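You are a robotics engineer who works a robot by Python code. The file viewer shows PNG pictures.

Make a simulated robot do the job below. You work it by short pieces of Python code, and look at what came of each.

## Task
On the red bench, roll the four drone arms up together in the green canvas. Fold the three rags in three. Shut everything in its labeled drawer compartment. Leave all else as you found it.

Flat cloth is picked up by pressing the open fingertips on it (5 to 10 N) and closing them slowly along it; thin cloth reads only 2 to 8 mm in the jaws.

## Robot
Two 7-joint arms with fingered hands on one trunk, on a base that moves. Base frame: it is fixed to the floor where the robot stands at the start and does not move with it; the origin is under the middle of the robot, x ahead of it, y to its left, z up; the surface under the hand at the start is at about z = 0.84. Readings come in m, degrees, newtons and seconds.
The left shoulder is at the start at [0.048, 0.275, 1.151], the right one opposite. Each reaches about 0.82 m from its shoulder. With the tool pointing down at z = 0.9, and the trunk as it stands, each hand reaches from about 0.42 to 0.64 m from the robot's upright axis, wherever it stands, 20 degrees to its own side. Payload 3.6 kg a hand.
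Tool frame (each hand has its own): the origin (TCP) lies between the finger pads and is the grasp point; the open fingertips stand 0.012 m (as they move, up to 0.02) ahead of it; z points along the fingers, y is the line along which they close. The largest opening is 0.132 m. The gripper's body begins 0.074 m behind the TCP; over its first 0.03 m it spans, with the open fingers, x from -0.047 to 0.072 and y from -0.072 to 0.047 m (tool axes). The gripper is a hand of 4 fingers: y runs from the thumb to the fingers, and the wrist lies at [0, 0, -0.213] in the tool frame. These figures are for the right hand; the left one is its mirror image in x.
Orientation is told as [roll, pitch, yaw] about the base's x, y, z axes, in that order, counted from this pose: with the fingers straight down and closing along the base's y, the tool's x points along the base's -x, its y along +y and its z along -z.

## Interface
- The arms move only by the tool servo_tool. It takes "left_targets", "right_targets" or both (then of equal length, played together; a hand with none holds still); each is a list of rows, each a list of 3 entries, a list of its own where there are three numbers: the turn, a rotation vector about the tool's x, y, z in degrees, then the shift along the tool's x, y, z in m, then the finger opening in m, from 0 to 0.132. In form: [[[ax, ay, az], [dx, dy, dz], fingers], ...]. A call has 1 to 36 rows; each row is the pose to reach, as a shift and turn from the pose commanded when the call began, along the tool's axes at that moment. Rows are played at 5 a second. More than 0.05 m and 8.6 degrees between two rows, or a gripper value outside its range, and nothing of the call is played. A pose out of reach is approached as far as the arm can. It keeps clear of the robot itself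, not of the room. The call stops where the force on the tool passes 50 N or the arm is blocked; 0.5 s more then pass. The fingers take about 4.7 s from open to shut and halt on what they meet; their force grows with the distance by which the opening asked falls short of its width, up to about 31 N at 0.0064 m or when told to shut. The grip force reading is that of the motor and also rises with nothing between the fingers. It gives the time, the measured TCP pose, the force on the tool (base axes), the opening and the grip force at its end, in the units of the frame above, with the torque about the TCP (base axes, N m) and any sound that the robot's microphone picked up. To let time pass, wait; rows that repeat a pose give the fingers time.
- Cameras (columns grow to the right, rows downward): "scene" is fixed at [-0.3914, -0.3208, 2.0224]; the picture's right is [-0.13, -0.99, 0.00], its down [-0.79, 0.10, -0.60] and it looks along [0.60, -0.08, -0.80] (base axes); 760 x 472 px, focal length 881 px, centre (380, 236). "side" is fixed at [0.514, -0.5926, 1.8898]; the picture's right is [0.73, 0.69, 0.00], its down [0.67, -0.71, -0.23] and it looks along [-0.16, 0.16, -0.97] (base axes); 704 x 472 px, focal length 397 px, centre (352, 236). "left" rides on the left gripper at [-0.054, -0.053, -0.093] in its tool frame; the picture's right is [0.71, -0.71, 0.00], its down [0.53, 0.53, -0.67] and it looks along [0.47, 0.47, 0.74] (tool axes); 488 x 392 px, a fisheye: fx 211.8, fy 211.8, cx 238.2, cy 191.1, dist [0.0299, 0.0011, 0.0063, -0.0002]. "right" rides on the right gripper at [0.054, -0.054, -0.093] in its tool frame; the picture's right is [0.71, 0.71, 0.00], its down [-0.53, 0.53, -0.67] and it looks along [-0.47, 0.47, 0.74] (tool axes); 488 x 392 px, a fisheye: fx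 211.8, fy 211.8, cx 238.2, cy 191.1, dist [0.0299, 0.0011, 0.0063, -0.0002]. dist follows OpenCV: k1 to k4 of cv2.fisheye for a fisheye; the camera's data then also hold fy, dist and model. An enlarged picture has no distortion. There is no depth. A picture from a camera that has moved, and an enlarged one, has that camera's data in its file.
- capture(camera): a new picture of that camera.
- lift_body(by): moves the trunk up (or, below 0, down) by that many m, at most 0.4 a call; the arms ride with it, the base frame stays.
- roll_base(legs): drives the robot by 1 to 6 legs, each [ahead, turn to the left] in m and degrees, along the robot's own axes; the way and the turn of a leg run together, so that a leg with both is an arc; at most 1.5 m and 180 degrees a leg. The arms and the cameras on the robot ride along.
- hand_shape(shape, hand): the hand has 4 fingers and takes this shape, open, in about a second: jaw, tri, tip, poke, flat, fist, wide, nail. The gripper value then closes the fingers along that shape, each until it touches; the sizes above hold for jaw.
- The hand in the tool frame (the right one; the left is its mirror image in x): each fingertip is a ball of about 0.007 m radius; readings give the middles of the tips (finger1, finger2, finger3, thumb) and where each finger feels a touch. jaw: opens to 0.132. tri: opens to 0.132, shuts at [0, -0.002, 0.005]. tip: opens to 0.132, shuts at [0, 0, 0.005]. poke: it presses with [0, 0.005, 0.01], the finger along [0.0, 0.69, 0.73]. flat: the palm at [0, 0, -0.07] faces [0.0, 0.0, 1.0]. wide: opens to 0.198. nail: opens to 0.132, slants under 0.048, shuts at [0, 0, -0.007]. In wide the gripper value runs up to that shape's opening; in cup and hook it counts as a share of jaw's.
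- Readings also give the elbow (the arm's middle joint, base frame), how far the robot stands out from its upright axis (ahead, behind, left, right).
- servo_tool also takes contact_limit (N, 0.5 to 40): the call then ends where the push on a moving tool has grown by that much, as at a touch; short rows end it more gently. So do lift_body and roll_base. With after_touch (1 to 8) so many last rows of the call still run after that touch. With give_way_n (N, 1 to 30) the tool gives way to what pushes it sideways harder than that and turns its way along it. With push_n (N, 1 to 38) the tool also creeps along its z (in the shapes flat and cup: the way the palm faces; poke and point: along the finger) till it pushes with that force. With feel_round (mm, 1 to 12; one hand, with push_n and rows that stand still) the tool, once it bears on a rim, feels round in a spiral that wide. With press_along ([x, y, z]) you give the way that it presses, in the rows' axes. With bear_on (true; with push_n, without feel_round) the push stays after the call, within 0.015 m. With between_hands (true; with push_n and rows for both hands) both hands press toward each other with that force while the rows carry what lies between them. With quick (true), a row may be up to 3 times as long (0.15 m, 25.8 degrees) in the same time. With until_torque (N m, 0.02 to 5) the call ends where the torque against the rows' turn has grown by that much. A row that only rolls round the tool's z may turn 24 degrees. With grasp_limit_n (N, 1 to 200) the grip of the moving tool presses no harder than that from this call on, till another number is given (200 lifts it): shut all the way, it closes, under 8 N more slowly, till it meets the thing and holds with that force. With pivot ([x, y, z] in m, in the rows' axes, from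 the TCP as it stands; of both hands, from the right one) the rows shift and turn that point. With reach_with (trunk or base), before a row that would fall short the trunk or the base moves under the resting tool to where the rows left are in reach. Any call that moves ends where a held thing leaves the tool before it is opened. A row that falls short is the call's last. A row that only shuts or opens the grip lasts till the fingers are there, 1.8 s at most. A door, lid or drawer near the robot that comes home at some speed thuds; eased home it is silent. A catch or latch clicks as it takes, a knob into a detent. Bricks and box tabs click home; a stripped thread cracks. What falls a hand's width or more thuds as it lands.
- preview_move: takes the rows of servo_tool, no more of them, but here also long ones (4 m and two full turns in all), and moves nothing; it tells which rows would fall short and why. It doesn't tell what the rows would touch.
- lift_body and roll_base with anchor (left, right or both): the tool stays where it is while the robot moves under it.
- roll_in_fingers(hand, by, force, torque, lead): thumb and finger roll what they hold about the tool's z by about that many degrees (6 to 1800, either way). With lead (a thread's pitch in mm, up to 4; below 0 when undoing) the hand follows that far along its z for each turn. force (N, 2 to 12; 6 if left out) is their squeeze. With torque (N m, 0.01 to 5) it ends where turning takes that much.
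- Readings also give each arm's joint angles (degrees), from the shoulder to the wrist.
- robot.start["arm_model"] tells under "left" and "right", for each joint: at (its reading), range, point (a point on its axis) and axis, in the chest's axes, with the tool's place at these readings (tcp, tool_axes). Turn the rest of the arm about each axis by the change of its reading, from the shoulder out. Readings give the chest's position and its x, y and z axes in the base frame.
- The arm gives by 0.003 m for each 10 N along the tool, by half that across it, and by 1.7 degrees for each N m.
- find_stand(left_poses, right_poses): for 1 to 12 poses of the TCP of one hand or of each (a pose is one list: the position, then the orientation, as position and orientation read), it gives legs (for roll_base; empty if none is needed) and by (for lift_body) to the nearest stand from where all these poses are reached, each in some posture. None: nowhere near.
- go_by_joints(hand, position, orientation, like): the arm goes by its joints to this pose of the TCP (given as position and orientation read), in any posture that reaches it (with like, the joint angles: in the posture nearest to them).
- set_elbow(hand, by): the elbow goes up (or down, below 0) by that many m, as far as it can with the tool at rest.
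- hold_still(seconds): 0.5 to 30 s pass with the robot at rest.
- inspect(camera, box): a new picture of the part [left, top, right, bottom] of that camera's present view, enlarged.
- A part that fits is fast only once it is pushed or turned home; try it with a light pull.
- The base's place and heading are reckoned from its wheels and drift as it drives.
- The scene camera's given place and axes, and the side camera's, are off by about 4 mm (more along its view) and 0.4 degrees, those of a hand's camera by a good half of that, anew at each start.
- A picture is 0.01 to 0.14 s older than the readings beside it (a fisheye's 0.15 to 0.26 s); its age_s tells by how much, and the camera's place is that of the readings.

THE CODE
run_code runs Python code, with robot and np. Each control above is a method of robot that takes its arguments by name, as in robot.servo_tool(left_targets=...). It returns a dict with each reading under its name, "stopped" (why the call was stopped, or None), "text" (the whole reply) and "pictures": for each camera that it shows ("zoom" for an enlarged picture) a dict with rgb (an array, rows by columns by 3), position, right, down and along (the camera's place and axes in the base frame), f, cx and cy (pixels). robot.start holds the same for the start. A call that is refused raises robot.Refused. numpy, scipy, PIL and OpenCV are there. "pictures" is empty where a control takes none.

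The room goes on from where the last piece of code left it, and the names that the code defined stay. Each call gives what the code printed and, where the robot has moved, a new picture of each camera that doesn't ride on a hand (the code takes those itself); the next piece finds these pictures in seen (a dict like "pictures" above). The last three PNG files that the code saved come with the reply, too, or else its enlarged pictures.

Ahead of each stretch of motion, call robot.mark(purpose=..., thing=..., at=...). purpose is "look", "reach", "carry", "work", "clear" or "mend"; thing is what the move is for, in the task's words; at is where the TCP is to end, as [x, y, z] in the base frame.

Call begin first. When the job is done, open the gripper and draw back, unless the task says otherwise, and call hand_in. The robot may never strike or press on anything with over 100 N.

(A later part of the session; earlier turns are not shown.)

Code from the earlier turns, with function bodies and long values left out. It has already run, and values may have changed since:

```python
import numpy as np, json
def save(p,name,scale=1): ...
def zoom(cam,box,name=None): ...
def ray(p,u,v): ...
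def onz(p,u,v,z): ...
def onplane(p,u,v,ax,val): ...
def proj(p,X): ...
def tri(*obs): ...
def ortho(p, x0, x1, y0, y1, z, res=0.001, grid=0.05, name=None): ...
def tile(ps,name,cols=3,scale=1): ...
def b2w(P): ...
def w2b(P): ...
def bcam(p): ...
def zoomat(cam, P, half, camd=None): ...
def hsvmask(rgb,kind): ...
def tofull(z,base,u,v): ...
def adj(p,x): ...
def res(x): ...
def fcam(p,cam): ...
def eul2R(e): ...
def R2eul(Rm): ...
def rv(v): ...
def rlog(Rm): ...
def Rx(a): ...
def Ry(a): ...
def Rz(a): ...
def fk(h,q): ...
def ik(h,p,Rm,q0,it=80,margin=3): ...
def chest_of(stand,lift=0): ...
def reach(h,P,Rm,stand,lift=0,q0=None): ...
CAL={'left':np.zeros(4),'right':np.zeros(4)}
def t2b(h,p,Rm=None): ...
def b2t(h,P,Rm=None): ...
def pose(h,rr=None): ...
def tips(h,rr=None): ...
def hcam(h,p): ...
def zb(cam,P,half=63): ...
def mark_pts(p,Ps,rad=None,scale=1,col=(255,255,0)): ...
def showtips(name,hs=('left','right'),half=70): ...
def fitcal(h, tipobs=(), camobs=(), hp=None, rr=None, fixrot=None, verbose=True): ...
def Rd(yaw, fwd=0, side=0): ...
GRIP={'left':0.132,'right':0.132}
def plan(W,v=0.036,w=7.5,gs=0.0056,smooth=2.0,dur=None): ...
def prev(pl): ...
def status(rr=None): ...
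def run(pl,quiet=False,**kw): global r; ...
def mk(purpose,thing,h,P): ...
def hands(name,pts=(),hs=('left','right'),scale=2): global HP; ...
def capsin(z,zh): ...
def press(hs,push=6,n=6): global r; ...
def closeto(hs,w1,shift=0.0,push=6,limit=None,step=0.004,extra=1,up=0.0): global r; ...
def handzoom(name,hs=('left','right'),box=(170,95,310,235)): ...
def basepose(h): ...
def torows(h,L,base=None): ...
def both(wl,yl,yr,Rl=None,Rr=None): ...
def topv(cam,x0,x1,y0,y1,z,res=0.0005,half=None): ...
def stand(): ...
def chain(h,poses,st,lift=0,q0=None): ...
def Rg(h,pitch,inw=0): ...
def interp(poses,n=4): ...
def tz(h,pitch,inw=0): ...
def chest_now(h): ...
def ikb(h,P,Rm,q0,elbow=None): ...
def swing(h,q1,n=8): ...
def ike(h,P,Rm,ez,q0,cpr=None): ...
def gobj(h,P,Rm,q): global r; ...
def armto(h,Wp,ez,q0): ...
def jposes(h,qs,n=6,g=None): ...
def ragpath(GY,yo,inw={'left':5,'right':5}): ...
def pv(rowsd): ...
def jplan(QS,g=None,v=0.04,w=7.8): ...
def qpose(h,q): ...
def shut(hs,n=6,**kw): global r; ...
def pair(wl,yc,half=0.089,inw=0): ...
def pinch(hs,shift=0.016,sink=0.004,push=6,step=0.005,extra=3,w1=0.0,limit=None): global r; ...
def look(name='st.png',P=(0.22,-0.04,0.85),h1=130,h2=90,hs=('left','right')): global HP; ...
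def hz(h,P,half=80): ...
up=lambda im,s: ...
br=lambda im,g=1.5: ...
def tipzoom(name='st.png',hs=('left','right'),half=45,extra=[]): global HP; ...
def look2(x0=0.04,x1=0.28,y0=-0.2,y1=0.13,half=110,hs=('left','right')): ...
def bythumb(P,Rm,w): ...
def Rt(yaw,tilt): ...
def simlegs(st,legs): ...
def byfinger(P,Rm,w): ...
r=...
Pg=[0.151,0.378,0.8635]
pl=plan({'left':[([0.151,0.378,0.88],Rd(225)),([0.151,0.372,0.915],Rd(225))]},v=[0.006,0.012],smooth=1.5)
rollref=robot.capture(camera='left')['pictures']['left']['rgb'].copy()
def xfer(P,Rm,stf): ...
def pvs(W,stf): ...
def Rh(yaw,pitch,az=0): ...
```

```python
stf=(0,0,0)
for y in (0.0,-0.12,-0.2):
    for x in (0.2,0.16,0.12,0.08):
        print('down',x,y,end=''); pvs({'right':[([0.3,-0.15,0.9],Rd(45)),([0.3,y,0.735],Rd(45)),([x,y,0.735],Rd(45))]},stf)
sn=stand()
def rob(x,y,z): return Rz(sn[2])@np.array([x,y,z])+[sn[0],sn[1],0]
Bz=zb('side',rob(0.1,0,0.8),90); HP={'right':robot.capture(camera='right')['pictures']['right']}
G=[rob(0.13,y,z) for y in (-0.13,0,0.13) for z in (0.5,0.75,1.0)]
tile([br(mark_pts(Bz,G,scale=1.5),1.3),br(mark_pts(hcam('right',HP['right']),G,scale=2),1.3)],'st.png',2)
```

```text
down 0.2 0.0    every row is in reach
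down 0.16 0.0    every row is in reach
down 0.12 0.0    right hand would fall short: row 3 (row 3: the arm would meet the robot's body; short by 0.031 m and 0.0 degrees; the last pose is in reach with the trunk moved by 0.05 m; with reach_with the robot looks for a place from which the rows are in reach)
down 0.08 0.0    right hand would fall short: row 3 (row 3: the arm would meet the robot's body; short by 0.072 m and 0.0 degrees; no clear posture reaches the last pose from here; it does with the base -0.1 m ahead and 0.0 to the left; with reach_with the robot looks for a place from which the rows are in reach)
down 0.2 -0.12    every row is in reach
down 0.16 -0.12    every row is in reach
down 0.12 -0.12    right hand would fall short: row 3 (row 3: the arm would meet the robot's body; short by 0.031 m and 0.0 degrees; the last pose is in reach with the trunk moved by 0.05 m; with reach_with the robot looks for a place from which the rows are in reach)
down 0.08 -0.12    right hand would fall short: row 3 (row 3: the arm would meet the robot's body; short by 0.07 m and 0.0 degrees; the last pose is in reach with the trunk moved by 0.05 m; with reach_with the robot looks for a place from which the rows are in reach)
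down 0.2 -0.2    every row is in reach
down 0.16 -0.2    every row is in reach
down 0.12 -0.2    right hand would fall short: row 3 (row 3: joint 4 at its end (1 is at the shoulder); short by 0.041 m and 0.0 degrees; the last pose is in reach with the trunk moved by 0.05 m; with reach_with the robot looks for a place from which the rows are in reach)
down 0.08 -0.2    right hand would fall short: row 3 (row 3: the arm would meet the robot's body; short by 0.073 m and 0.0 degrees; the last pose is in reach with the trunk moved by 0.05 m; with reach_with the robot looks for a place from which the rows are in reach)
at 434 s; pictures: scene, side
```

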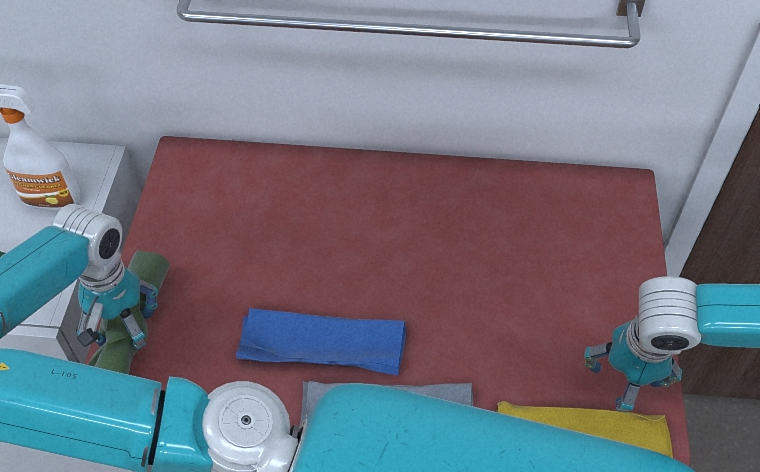

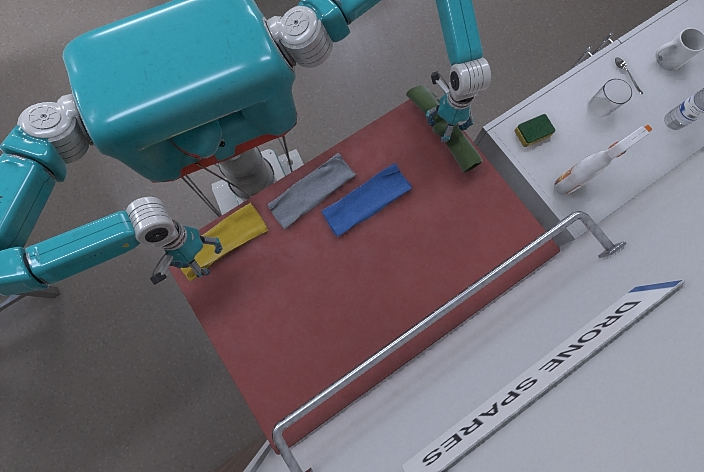

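View /workdir/runs/start0/st.png

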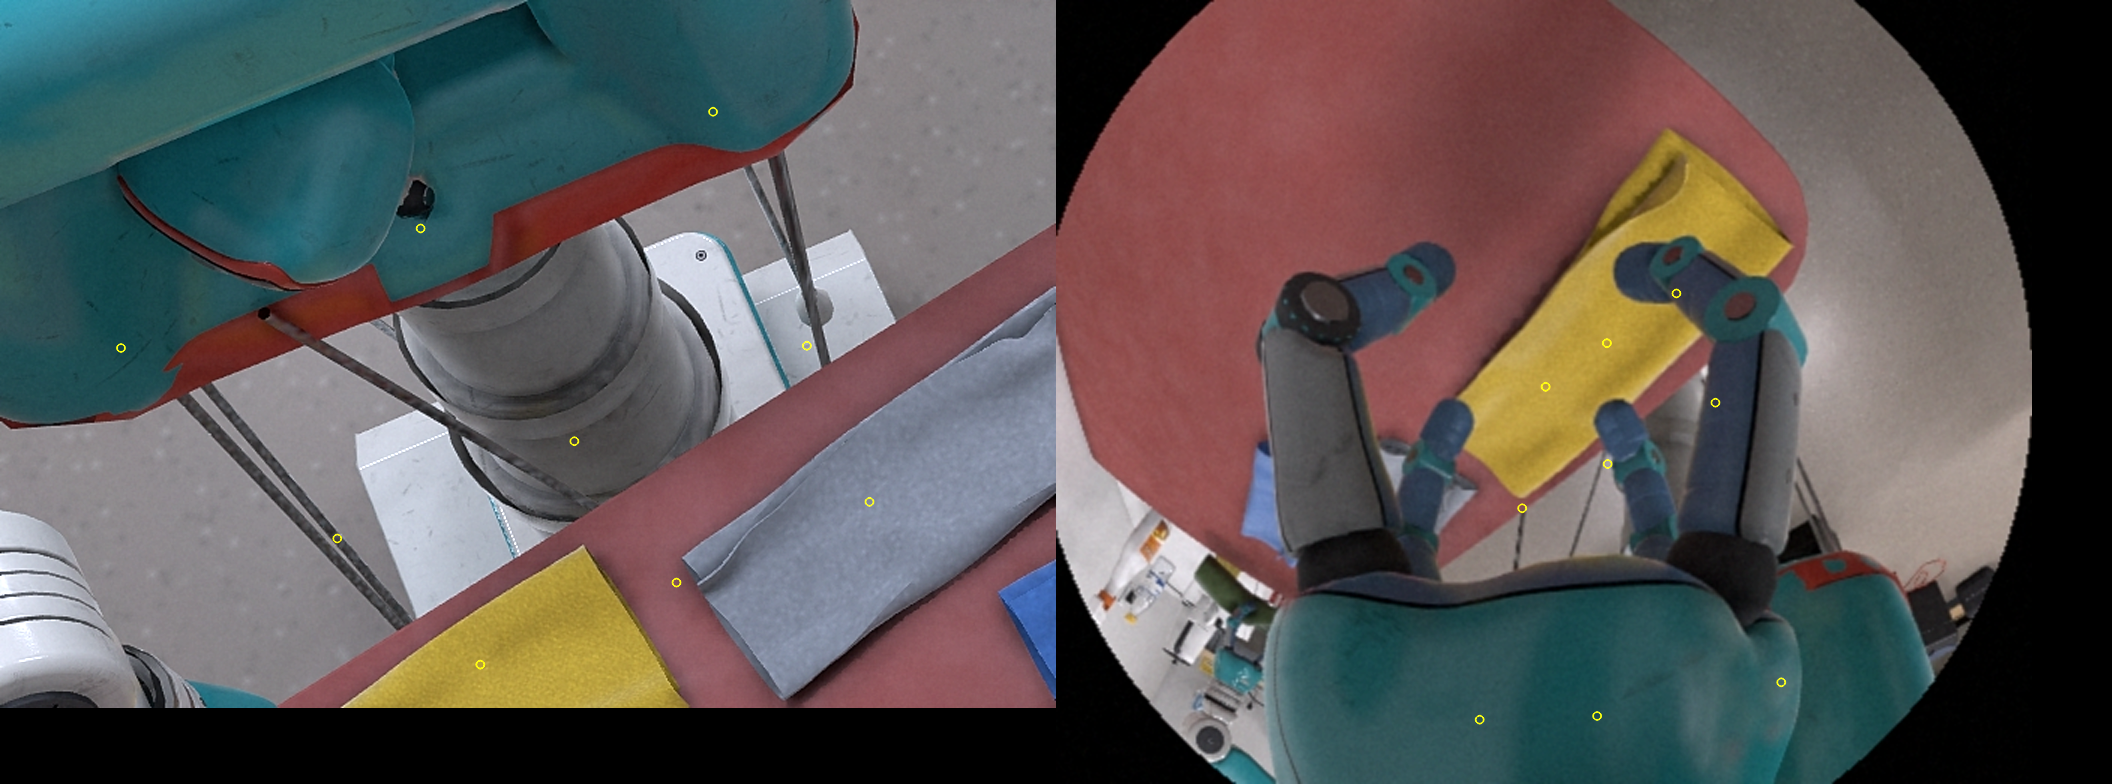

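```python
mk('reach','drawer handle','right',[-0.02,-0.01,0.735])
r=robot.roll_base(legs=[[-0.14,-18],[-0.2,27.8]]); status(); print(stand())
W={'left':[([-0.17,0.44,0.935],Rd(228)),([-0.04,0.32,0.94],Rd(225))],'right':[([-0.17,-0.12,0.90],Rd(110,30),0.065),([-0.125,-0.015,0.785],Rd(135,62),0.065)]}
pl=plan(W,v=0.03,w=7); o=prev(pl)
if 'every row is in reach' in o['text']:
    run(pl)
    HP={h:robot.capture(camera=h)['pictures'][h] for h in ('left','right')}
    G=[[-0.02,y,0.735] for y in (-0.07,0.05)]+[[0,y,0.842] for y in (-0.2,0,0.2)]
    tile([br(mark_pts(hcam('right',HP['right']),G,scale=2),1.5),br(mark_pts(hcam('left',HP['left']),G,scale=2),1.5)],'st.png',2)
```

```text
t 441.5 stopped None {}
  left [-0.2544  0.5108  0.9137] [   0.3   -0.5 -125.7] F [ 0.2  0.2 -0.9] w 0.0596 gf 10.2 q [96, 122, -114, 117, 98, -69, -28] el [-0.53  0.52  1.23] {'left_touch': [[-0.0309, -0.0025, 0.0042], [0.0029, 0.033, 0.0047], [0.036, 0.0036, 0.0112], [-0.003, -0.0375, 0.012]]}
  right [-0.1794 -0.1978  0.9598] [-9.8 -1.3 89.4] F [-0.   0.5 -0.2] w 0.0651 gf 0.1 q [96, 57, -83, 134, 87, -78, -82] el [-0.22 -0.49  1.23] {}
(np.float64(-0.529), np.float64(-0.05), np.float64(-0.4))
13 rows: every row is in reach
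left fingertips at the last pose, as now bent (base frame): [[0.107, -0.075, 0.936], [0.156, -0.087, 0.936], [0.169, -0.037, 0.936], [0.118, -0.026, 0.936]]
right fingertips at the last pose, as now bent (base frame): [[-0.015, -0.396, 0.801], [-0.04, -0.39, 0.752], [-0.027, -0.336, 0.752], [-0.002, -0.342, 0.801]]
t 445.9 stopped None {"left joints allow a turn about the tool's z of": [160.0, -190.0], "right joints allow a turn about the tool's z of": [300.0, 0.0]}
  left [-0.0401  0.32    0.9395] [ 1.000e-01  0.000e+00 -1.351e+02] F [ 0.3  0.1 -1.5] w 0.0596 gf 9.8 q [99, 75, -105, 96, 108, -71, -10] el [-0.28  0.45  1.24] {'left_touch': [[-0.0309, -0.0027, 0.0061], [0.0034, 0.0331, 0.0046], [0.0363, 0.0037, 0.0122], [-0.0024, -0.0384, 0.0116]], "left joints allow a turn about the tool's z of": [160.0, -190.0]}
  right [-0.1248 -0.015   0.7852] [-53.4  38.4 114.9] F [-0.5  0.4 -0.2] w 0.0648 gf 0.0 q [87, -5, -118, 97, 25, -97, -82] el [-0.2  -0.2   1.08] {"right joints allow a turn about the tool's z of": [300.0, 0.0]}
at 448 s; pictures: scene, side, st.png
```

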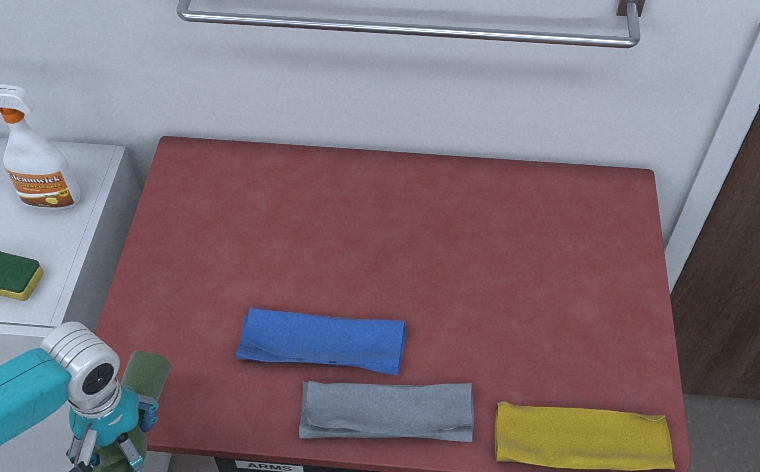

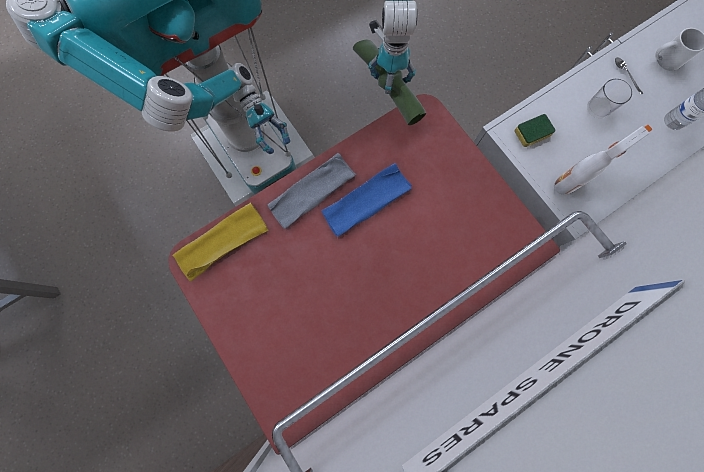

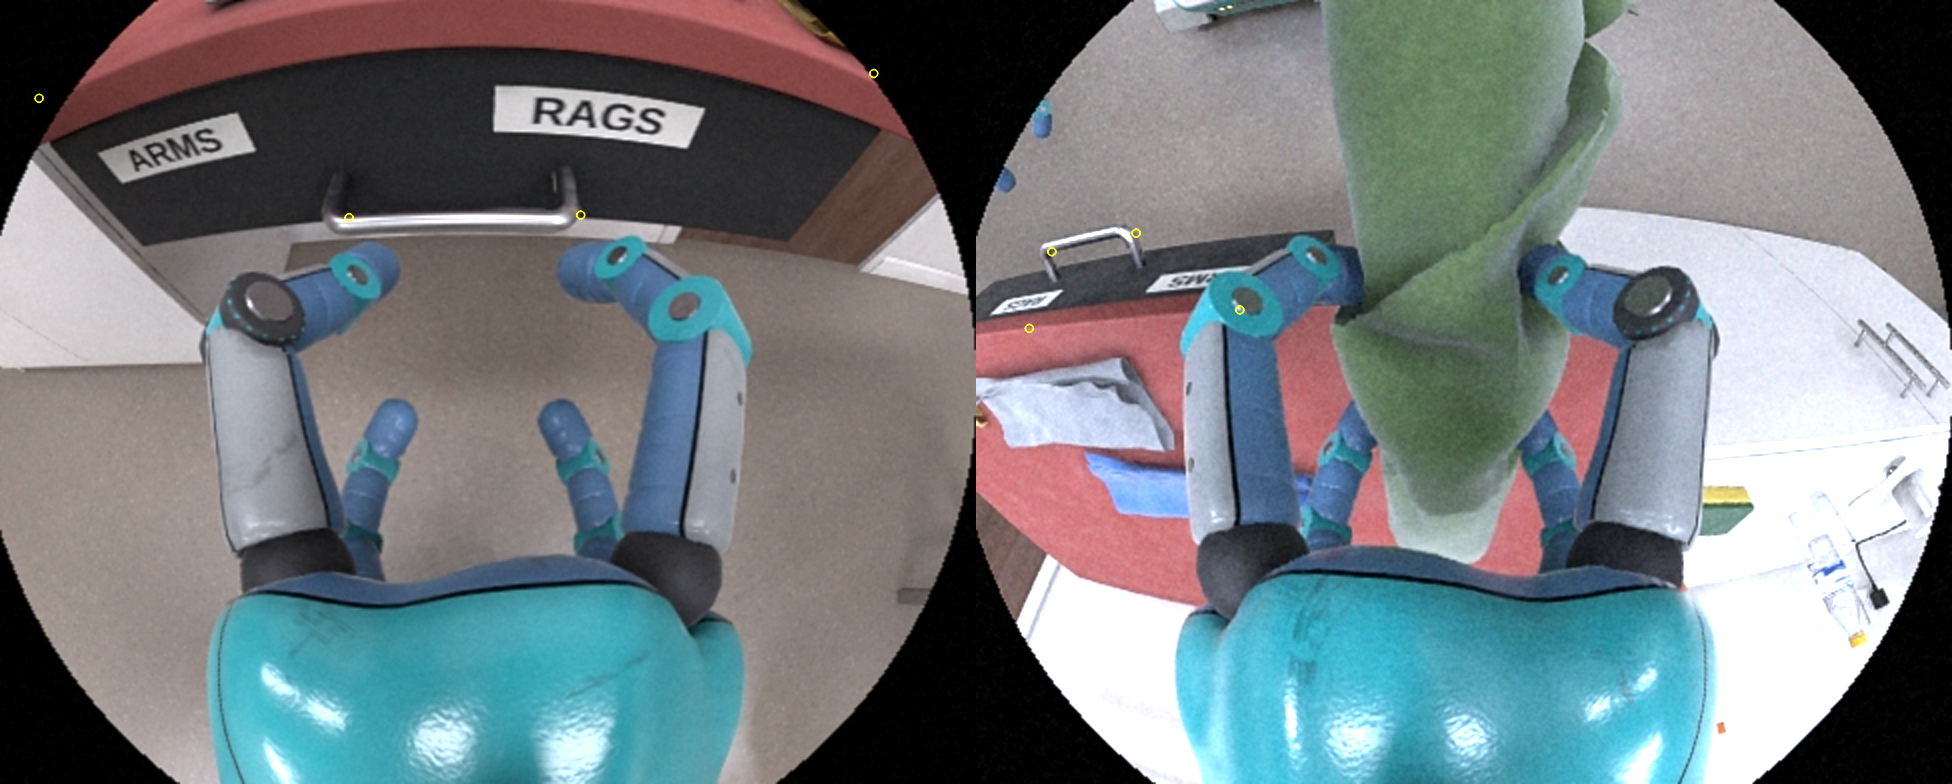

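```python
def hzc(h,P,half):
    uv=proj(hcam(h,HP[h]),[P])[0]
    p=robot.inspect(camera=h,box=[float(max(0,uv[0]-half)),float(max(0,uv[1]-half*0.8)),float(min(488,uv[0]+half)),float(min(392,uv[1]+half*0.8))])['pictures']['zoom']
    return p
ZR=hzc('right',[-0.01,-0.005,0.745],85); ZL=hzc('left',[-0.01,-0.005,0.745],38)
SR=zb('side',pose('right')[0],30); SL=zb('side',pose('left')[0],40); CL=zb('scene',pose('left')[0],70)
tile([br(mark_pts(hcam('right',ZR),[],scale=1.5),1.6),br(mark_pts(hcam('left',ZL),[],scale=1.5),1.6),br(mark_pts(SR,tips('right'),0.007),1.3),br(mark_pts(SL,tips('left'),0.007),1.3),br(mark_pts(CL,tips('left'),0.007),1.3),np.hstack([rollref[:,100:400],HP['left']['rgb'][:,100:400]]).astype(np.uint8)],'st.png',2)
print(ZR['rgb'].shape,ZL['rgb'].shape)
```

```text
(488, 488, 3) (488, 488, 3)
at 450 s; pictures: none, as the robot has not moved
```

View /workdir/runs/start0/st.png

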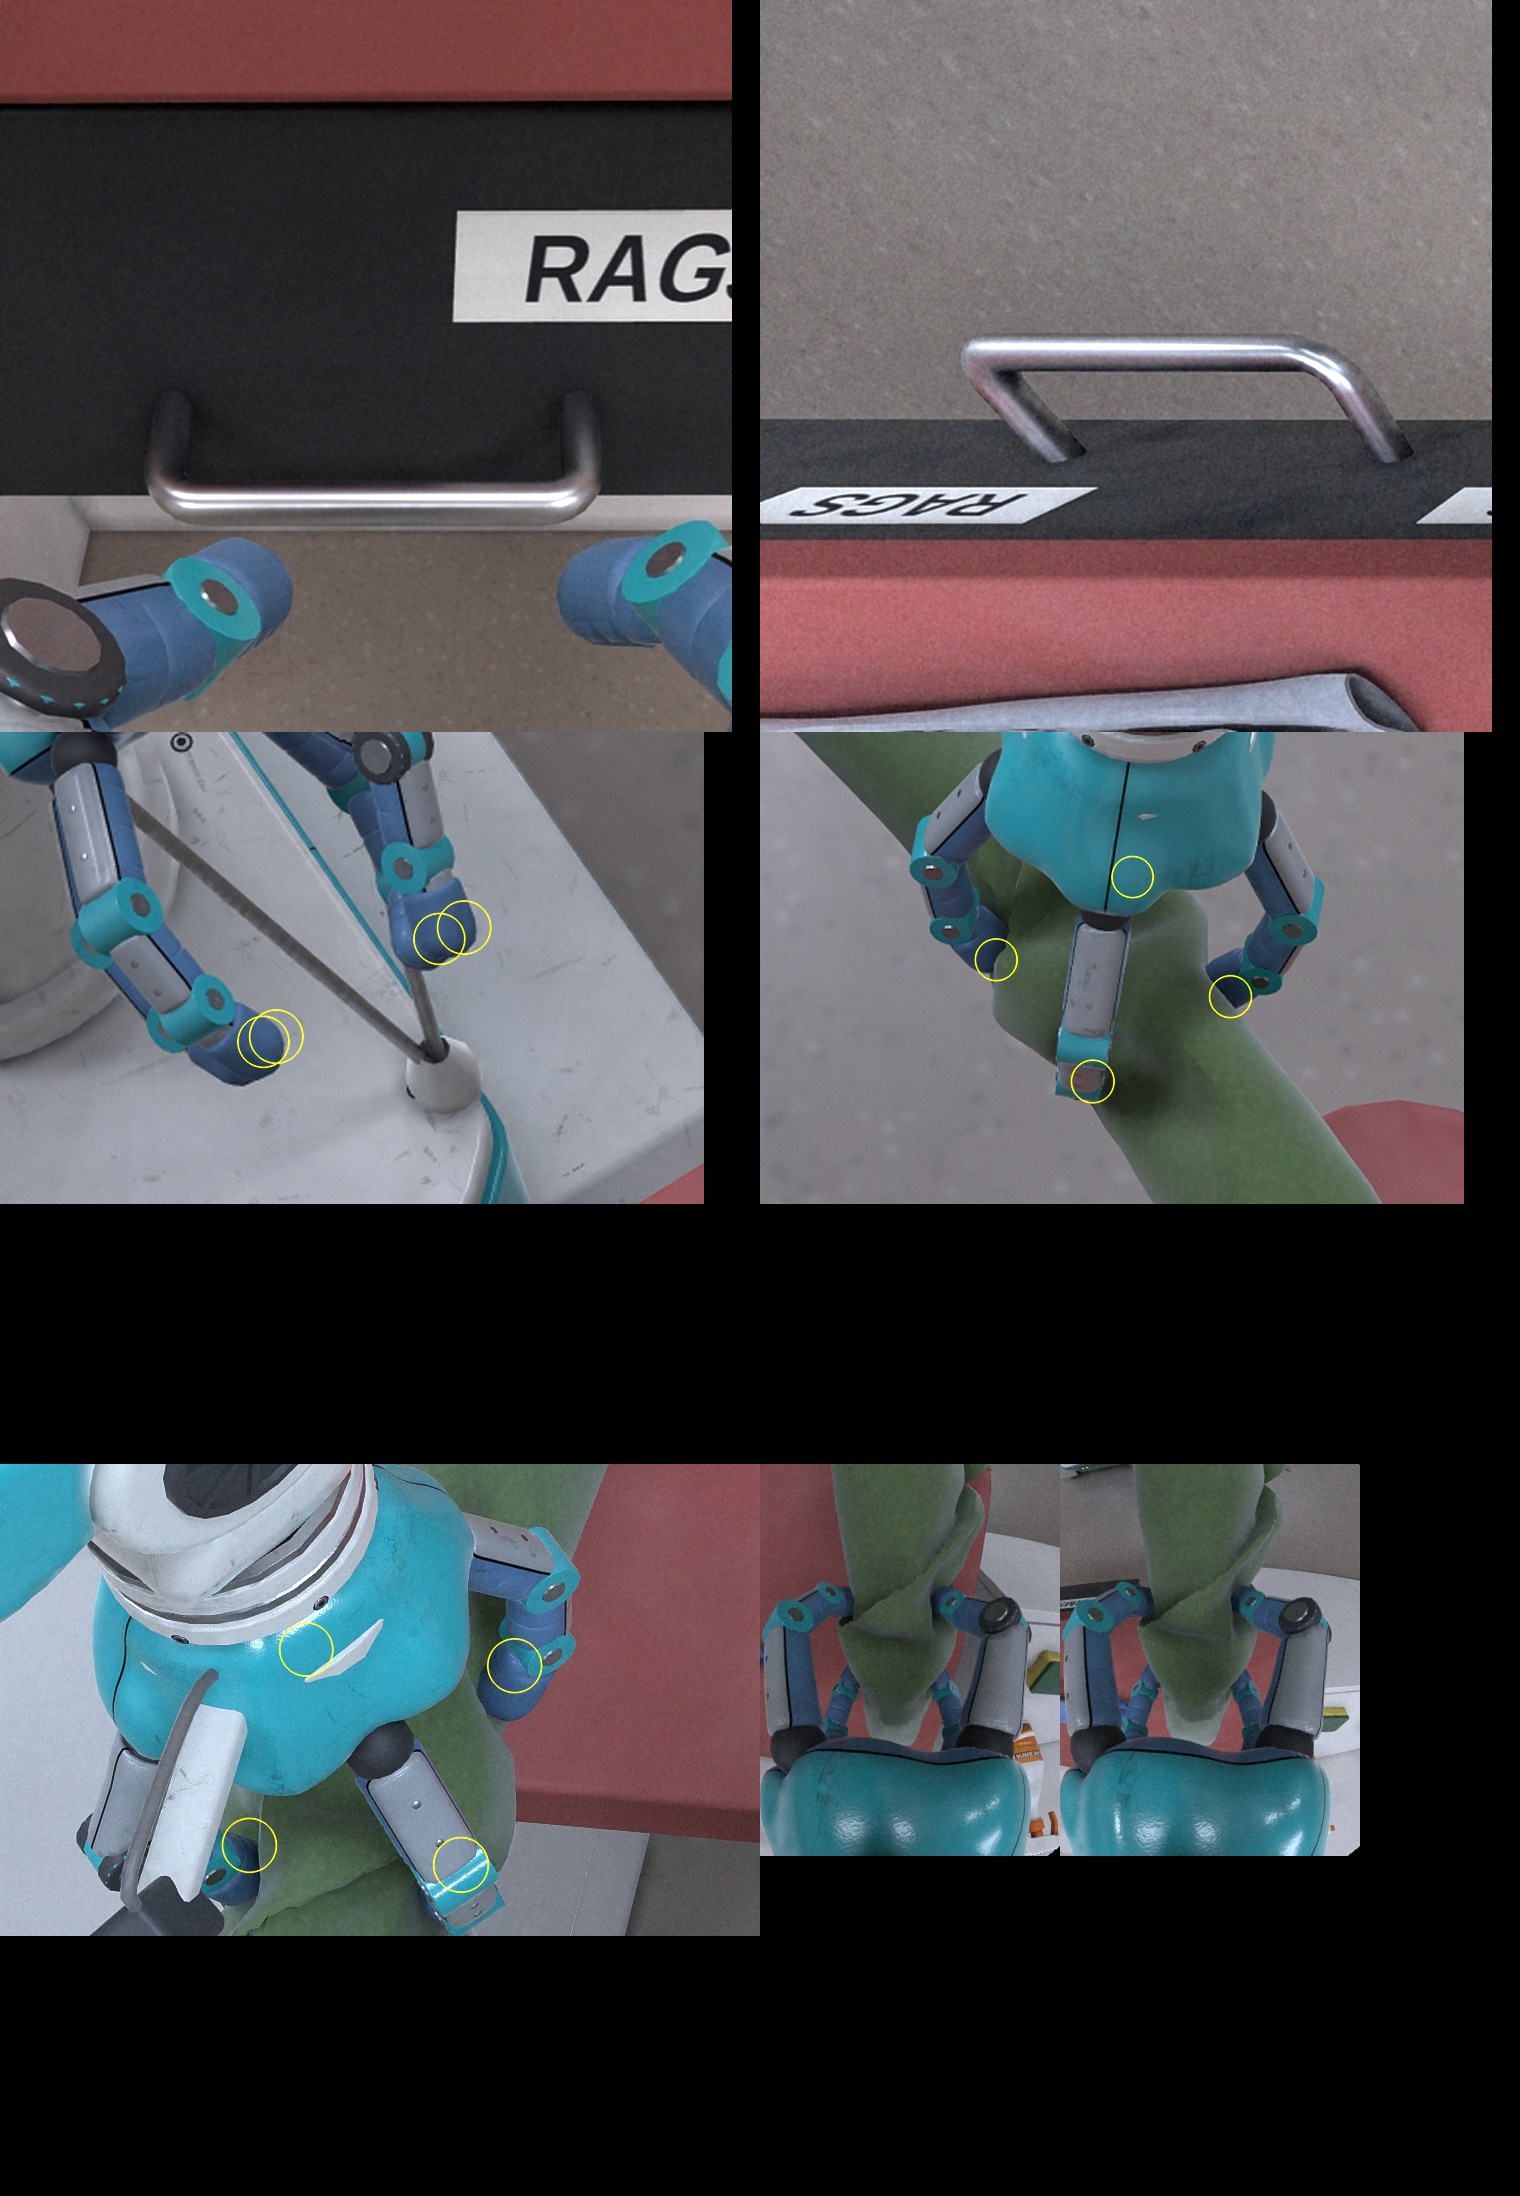

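```python
cl=fitcal('left',[(SL,985-760,952-732),(SL,1228-760,986-732),(CL,510,1690-1464),(CL,232,1874-1464)],fixrot=CAL['left'][3]); print(cl-CAL['left'])
CAL['left']=cl; CAL['right']=CAL['right']+np.array([-0.003,-0.004,0,0])
pr=hcam('right',ZR); pL=hcam('left',ZL)
for nm,a,b in [('post+Y',(171,408),(632,450)),('post-Y',(580,408),(302,450)),('label TL',(457,211),(263,522)),('label BL',(453,322),(338,488)),('bar+Y',(172,500),(562,355)),('bar-Y',(578,500),(222,355))]:
    X,e=tri((pr,a[0]/1.5,a[1]/1.5),(pL,b[0]/1.5,b[1]/1.5)); print(nm,X.round(4),np.round(e,4))
def linepl(p,u,v):   # plane through camera holding the ray and the Y direction -> line in XZ
    o,d=ray(p,u/1.5,v/1.5); return o[[0,2]],d[[0,2]]/np.linalg.norm(d[[0,2]])
def xz(a,b):
    (o1,d1),(o2,d2)=a,b; t=np.linalg.solve(np.c_[d1,-d2],o2-o1); return (o1+t[0]*d1).round(4)
print('bar axis',xz(linepl(pr,375,505),linepl(pL,390,354)),'bench lower edge',xz(linepl(pr,375,101),linepl(pL,390,540)),'front bottom',xz(linepl(pr,60,495),linepl(pL,100,420)))
print('bar dia',np.linalg.norm(ray(pr,250,484/1.5)[1]-ray(pr,250,526/1.5)[1])*np.linalg.norm(np.array([-0.02,0,0.735])-pr['position']))
print('bench top edge from left cam',onplane(pL,390/1.5,576/1.5,2,0.842))
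pf=hcam('right',HP['right'])
for u,v in ((143,245),(790,241),(50,140),(881,130)): print(onplane(pf,u/2,v/2,0,0.012).round(3))
```

```text
left [-0.0051  0.0171 -0.0036  0.563 ] rms 1.19
[-5.61524321e-03  1.77639945e-03 -3.16101659e-03  2.84901248e-05]
post+Y [-0.0009  0.0537  0.7434] [0.0007 0.0007]
post-Y [-0.001  -0.0673  0.7428] [0.0005 0.0005]
label TL [-0.     -0.0288  0.795 ] [0.0001 0.0001]
label BL [ 2.000e-04 -2.910e-02  7.695e-01] [0.0004 0.0004]
bar+Y [-0.0336  0.0497  0.7424] [0.0003 0.0003]
bar-Y [-0.0343 -0.0643  0.7428] [0. 0.]
bar axis [-0.0339  0.7407] bench lower edge [-0.0061  0.8176] front bottom [0.0009 0.7076]
bar dia 0.01178106014226456
bench top edge from left cam [-0.00880949  0.06149531  0.842     ]
[0.012 0.235 0.698]
[ 0.012 -0.255  0.695]
[0.012 0.232 0.81 ]
[ 0.012 -0.253  0.807]
at 450 s; pictures: none, as the robot has not moved
```

```python
BAR=np.array([-0.034,-0.008,0.741])
def onbar(p,d=0.012,dx=0.0): 
    Rm=Rd(135,p); return BAR+[dx,0,0]+Rm[:,2]*d,Rm
P1,R1=onbar(68,-0.03)
pl=plan({'right':[(P1,R1,0.042)]},v=0.018); o=prev(pl); run(pl)
HP['right']=robot.capture(camera='right')['pictures']['right']; ZR2=hzc('right',BAR,130)
G=[BAR+[0,y,0] for y in (-0.057,-0.03,0,0.03,0.06)]+[[-0.001,0.0537,0.7434],[-0.001,-0.0673,0.7428],[0,-0.029,0.7695]]
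tile([br(mark_pts(hcam('right',ZR2),G,scale=2),1.6)],'st.png',1)
```

```text
7 rows: every row is in reach
right fingertips at the last pose, as now bent (base frame): [[0.049, -0.4, 0.769], [0.029, -0.395, 0.718], [0.042, -0.342, 0.718], [0.062, -0.346, 0.769]]
t 451.8 stopped None {"right joints allow a turn about the tool's z of": [240.0, 0.0]}
  left [-0.0458  0.3222  0.9363] [ 1.000e-01  0.000e+00 -1.351e+02] F [-0.1  0.4 -1. ] w 0.0596 gf 10.3 q [99, 75, -105, 96, 107, -71, -11] el [-0.29  0.46  1.24] {'left_touch': [[-0.0316, -0.0034, 0.0052], [0.0022, 0.0327, 0.0043], [0.0361, 0.0035, 0.0117], [-0.0028, -0.038, 0.0119]]}
  right [-0.062  -0.0083  0.7521] [-59.9  41.2 110.7] F [-0.4  0.3 -0.2] w 0.0414 gf 0.1 q [78, -6, -119, 78, 14, -89, -90] el [-0.22 -0.22  1.03] {"right joints allow a turn about the tool's z of": [240.0, 0.0]}
at 453 s; pictures: scene, side, st.png
```

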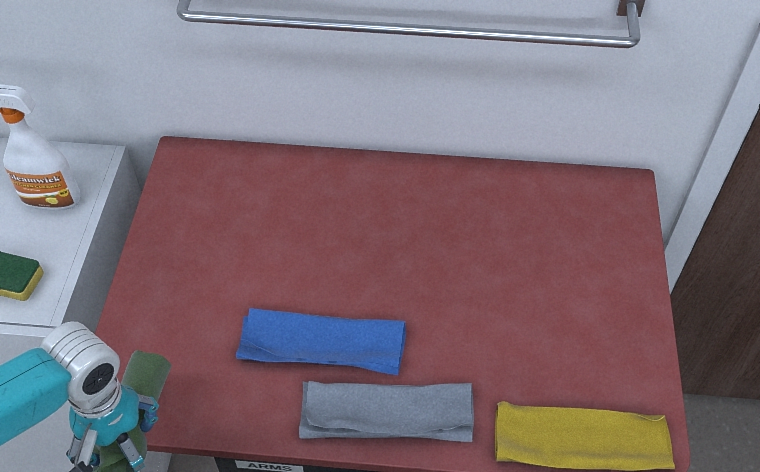

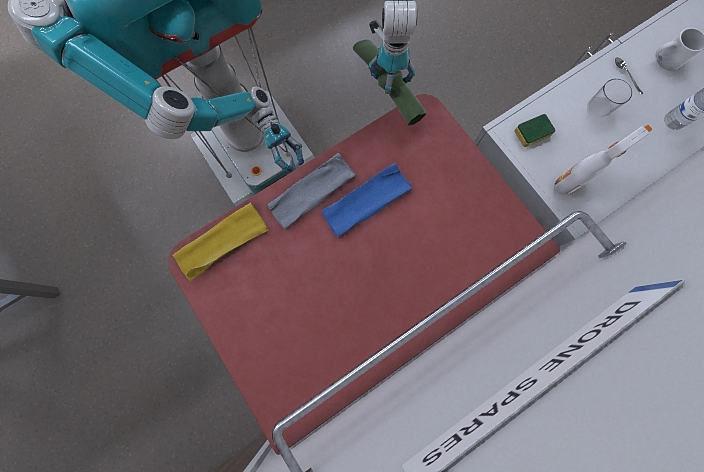

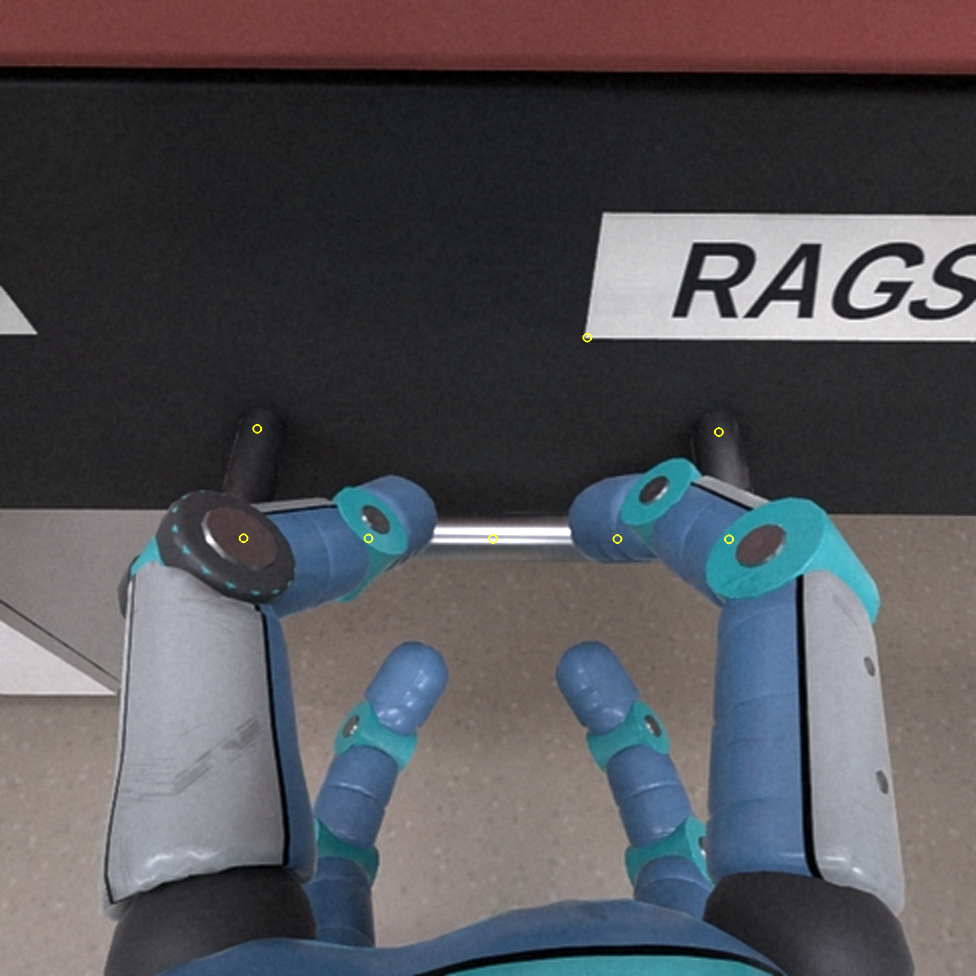

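```python
P2,R2=onbar(68,0.010)
pl=plan({'right':[(P2,R2,0.036),(P2,R2,0.0)]},v=0.012,smooth=1.0); pl['right']+=[pl['right'][-1]]
run(pl,grasp_limit_n=20); print(r['right_fingertips'])
if r['right_grip_width']<0.03 and not r['stopped']:
    mk('work','drawer','right',[-0.3,-0.008,0.735])
    pl=plan({'right':[onbar(68,0.010,-0.012)+(0.0,),onbar(66,0.010,-0.05)+(0.0,)]},v=[0.004,0.008],smooth=1.0)
    run(pl,contact_limit=25)
HP={h:robot.capture(camera=h)['pictures'][h] for h in ('left','right')}
tile([br(mark_pts(hcam('right',HP['right']),[],scale=2),1.5),br(mark_pts(hcam('left',HP['left']),[],scale=2),1.5)],'st.png',2)
```

```text
t 460.5 stopped stopped in row 9 (right hand): the held thing left the tool; the commanded pose is now the measured one {"right joints allow a turn about the tool's z of": [230.0, 0.0], 'stopped in row 9 (right hand)': 'the held thing left the tool; the commanded pose is now the measured one'}
  left [-0.0457  0.3221  0.9364] [ 1.000e-01  0.000e+00 -1.351e+02] F [-0.1  0.3 -1.2] w 0.0596 gf 10.0 q [99, 75, -105, 96, 107, -71, -11] el [-0.29  0.46  1.24] {'left_mean force': [0.03, 0.31, -1.16], 'left_touch': [[-0.0309, -0.0029, 0.0043], [0.0024, 0.0321, 0.0048], [0.0367, 0.0035, 0.0115], [-0.0028, -0.0384, 0.012]]}
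  right [-0.0243 -0.0073  0.7368] [-60.1  40.7 111. ] F [-0.1  0.4  0.5] w 0.0085 gf 13.3 q [76, -6, -120, 68, 13, -80, -91] el [-0.22 -0.22  1.02] {'right_mean force': [1.35, 0.4, 0.9], 'right_touch': [None, None, None, [-0.0023, -0.0092, -0.0017]], "right joints allow a turn about the tool's z of": [230.0, 0.0]}
[[0.0062, 0.0004, 0.0039], [-0.0003, 0.0086, 0.0043], [-0.0075, -0.0006, 0.0042], [-0.0001, -0.0097, 0.0037]]
at 462 s; pictures: scene, side, st.png
```

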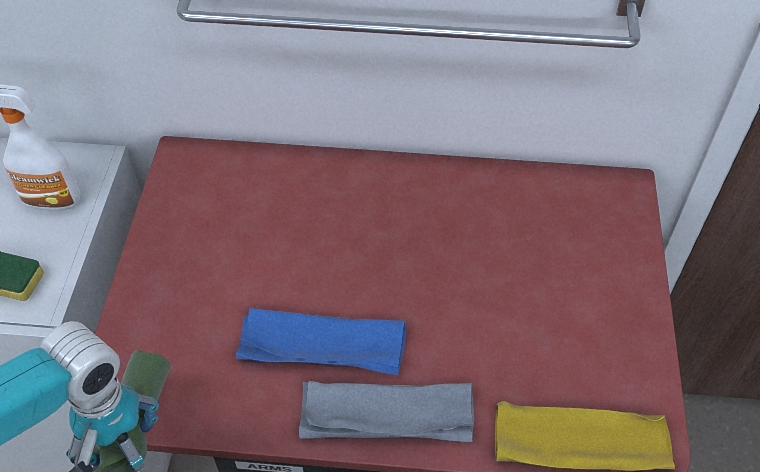

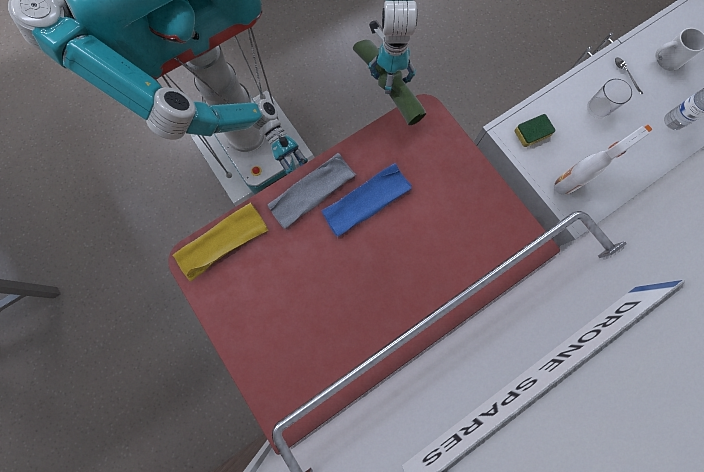

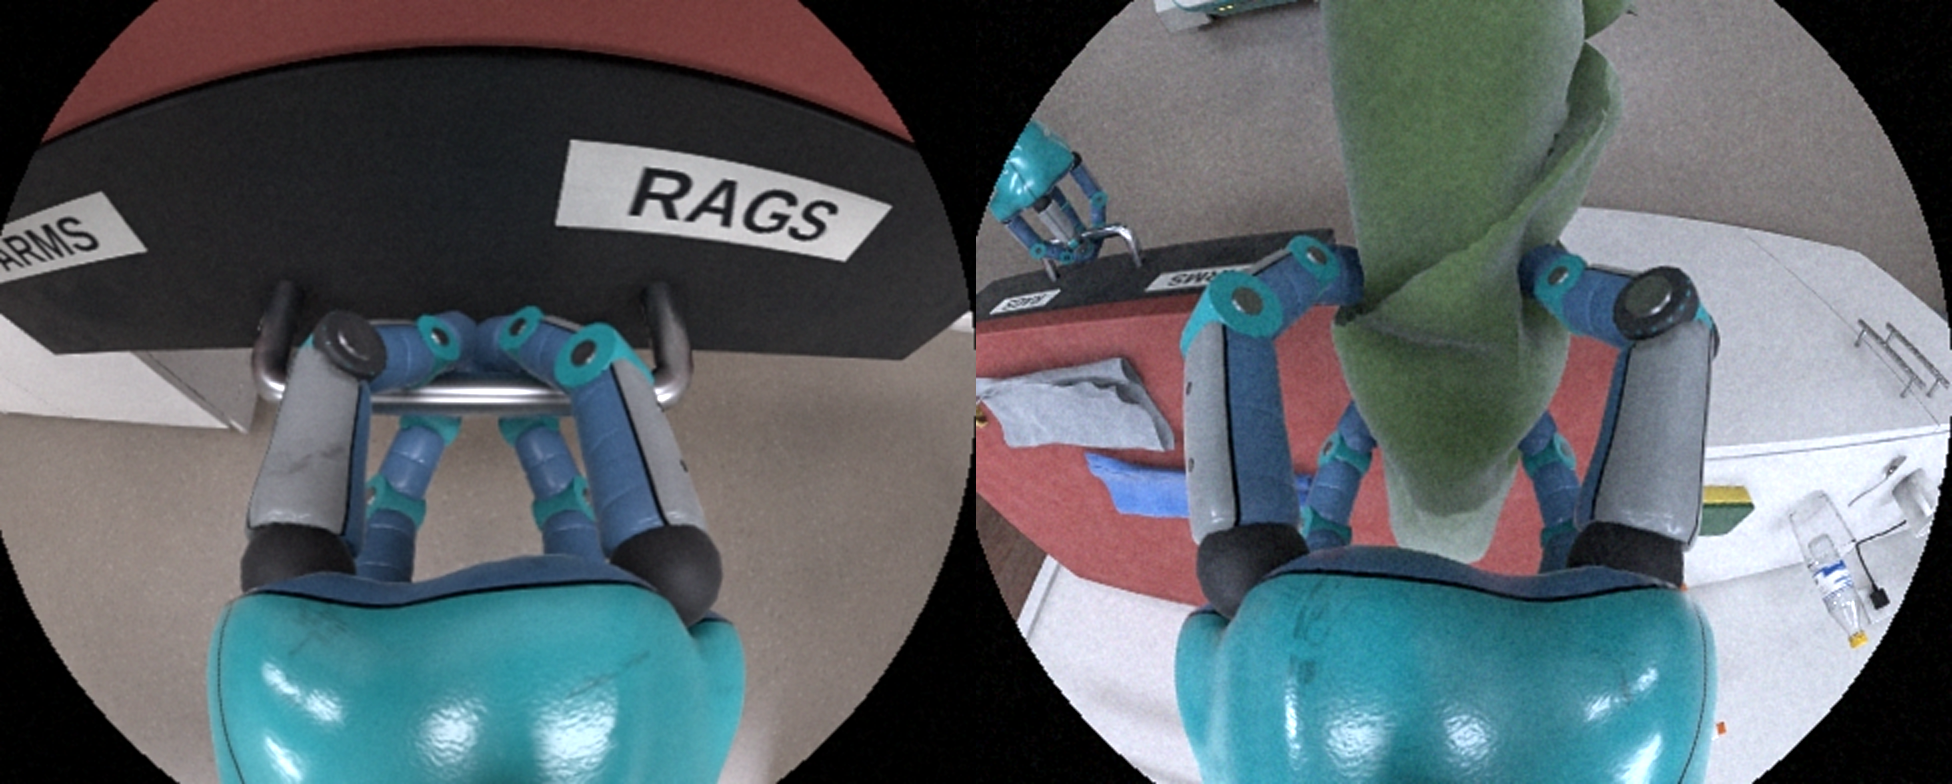

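```python
GRIP['right']=0.0
mk('work','drawer','right',[-0.3,-0.008,0.735])
pl=plan({'right':[onbar(68,0.010,-0.02)+(0.0,)]},v=0.005,smooth=1.0)
run(pl,contact_limit=25)
if not r['stopped'] and abs(r['right_wrist_force'][0])<20:
    pl=plan({'right':[onbar(62,0.010,-0.09)+(0.0,),onbar(48,0.010,-0.18)+(0.0,)]},v=0.014,smooth=2.0); o=prev(pl)
    if 'every row is in reach' in o['text']: run(pl)
HP={h:robot.capture(camera=h)['pictures'][h] for h in ('left','right')}
tile([br(mark_pts(hcam('right',HP['right']),[],scale=2),1.5),br(mark_pts(hcam('left',HP['left']),[],scale=2),1.5)],'st.png',2)
```

```text
t 463.8 stopped None {"right joints allow a turn about the tool's z of": [240.0, 0.0]}
  left [-0.0457  0.3222  0.9364] [ 1.000e-01  0.000e+00 -1.351e+02] F [-0.1  0.4 -1.3] w 0.0596 gf 9.8 q [99, 75, -105, 96, 107, -71, -11] el [-0.29  0.46  1.24] {'left_touch': [[-0.03, -0.003, 0.0052], [0.0027, 0.0332, 0.0048], [0.0361, 0.0026, 0.0118], [-0.0028, -0.0377, 0.012]]}
  right [-0.0433 -0.0079  0.7385] [-60.1  40.8 110.6] F [2.4 1.6 2.6] w 0.0059 gf 19.6 q [76, -6, -120, 72, 13, -84, -91] el [-0.22 -0.22  1.02] {"right joints allow a turn about the tool's z of": [240.0, 0.0]}
14 rows: every row is in reach
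right fingertips at the last pose, as now bent (base frame): [[-0.097, -0.341, 0.726], [-0.101, -0.341, 0.72], [-0.099, -0.335, 0.722], [-0.095, -0.332, 0.729]]
t 467.1 stopped None {"right joints allow a turn about the tool's z of": [260.0, -10.0]}
  left [-0.0457  0.3222  0.9364] [ 1.000e-01  0.000e+00 -1.351e+02] F [ 0.   0.4 -1.1] w 0.0596 gf 10.2 q [99, 75, -105, 96, 107, -71, -11] el [-0.29  0.46  1.24] {'left_touch': [[-0.0306, -0.0022, 0.0046], [0.0028, 0.0329, 0.005], [0.0359, 0.0024, 0.0119], [-0.0033, -0.038, 0.0115]]}
  right [-0.2065 -0.0082  0.7342] [-38.4  31.9 123.5] F [2.9 1.  3.4] w 0.0056 gf 19.9 q [74, -5, -112, 98, 24, -98, -90] el [-0.22 -0.22  1.01] {'right_touch': [[0.0145, 0.0059, -0.0117], None, None, [-0.0042, -0.0158, -0.0135]], "right joints allow a turn about the tool's z of": [260.0, -10.0]}
at 468 s; pictures: scene, side, st.png
```

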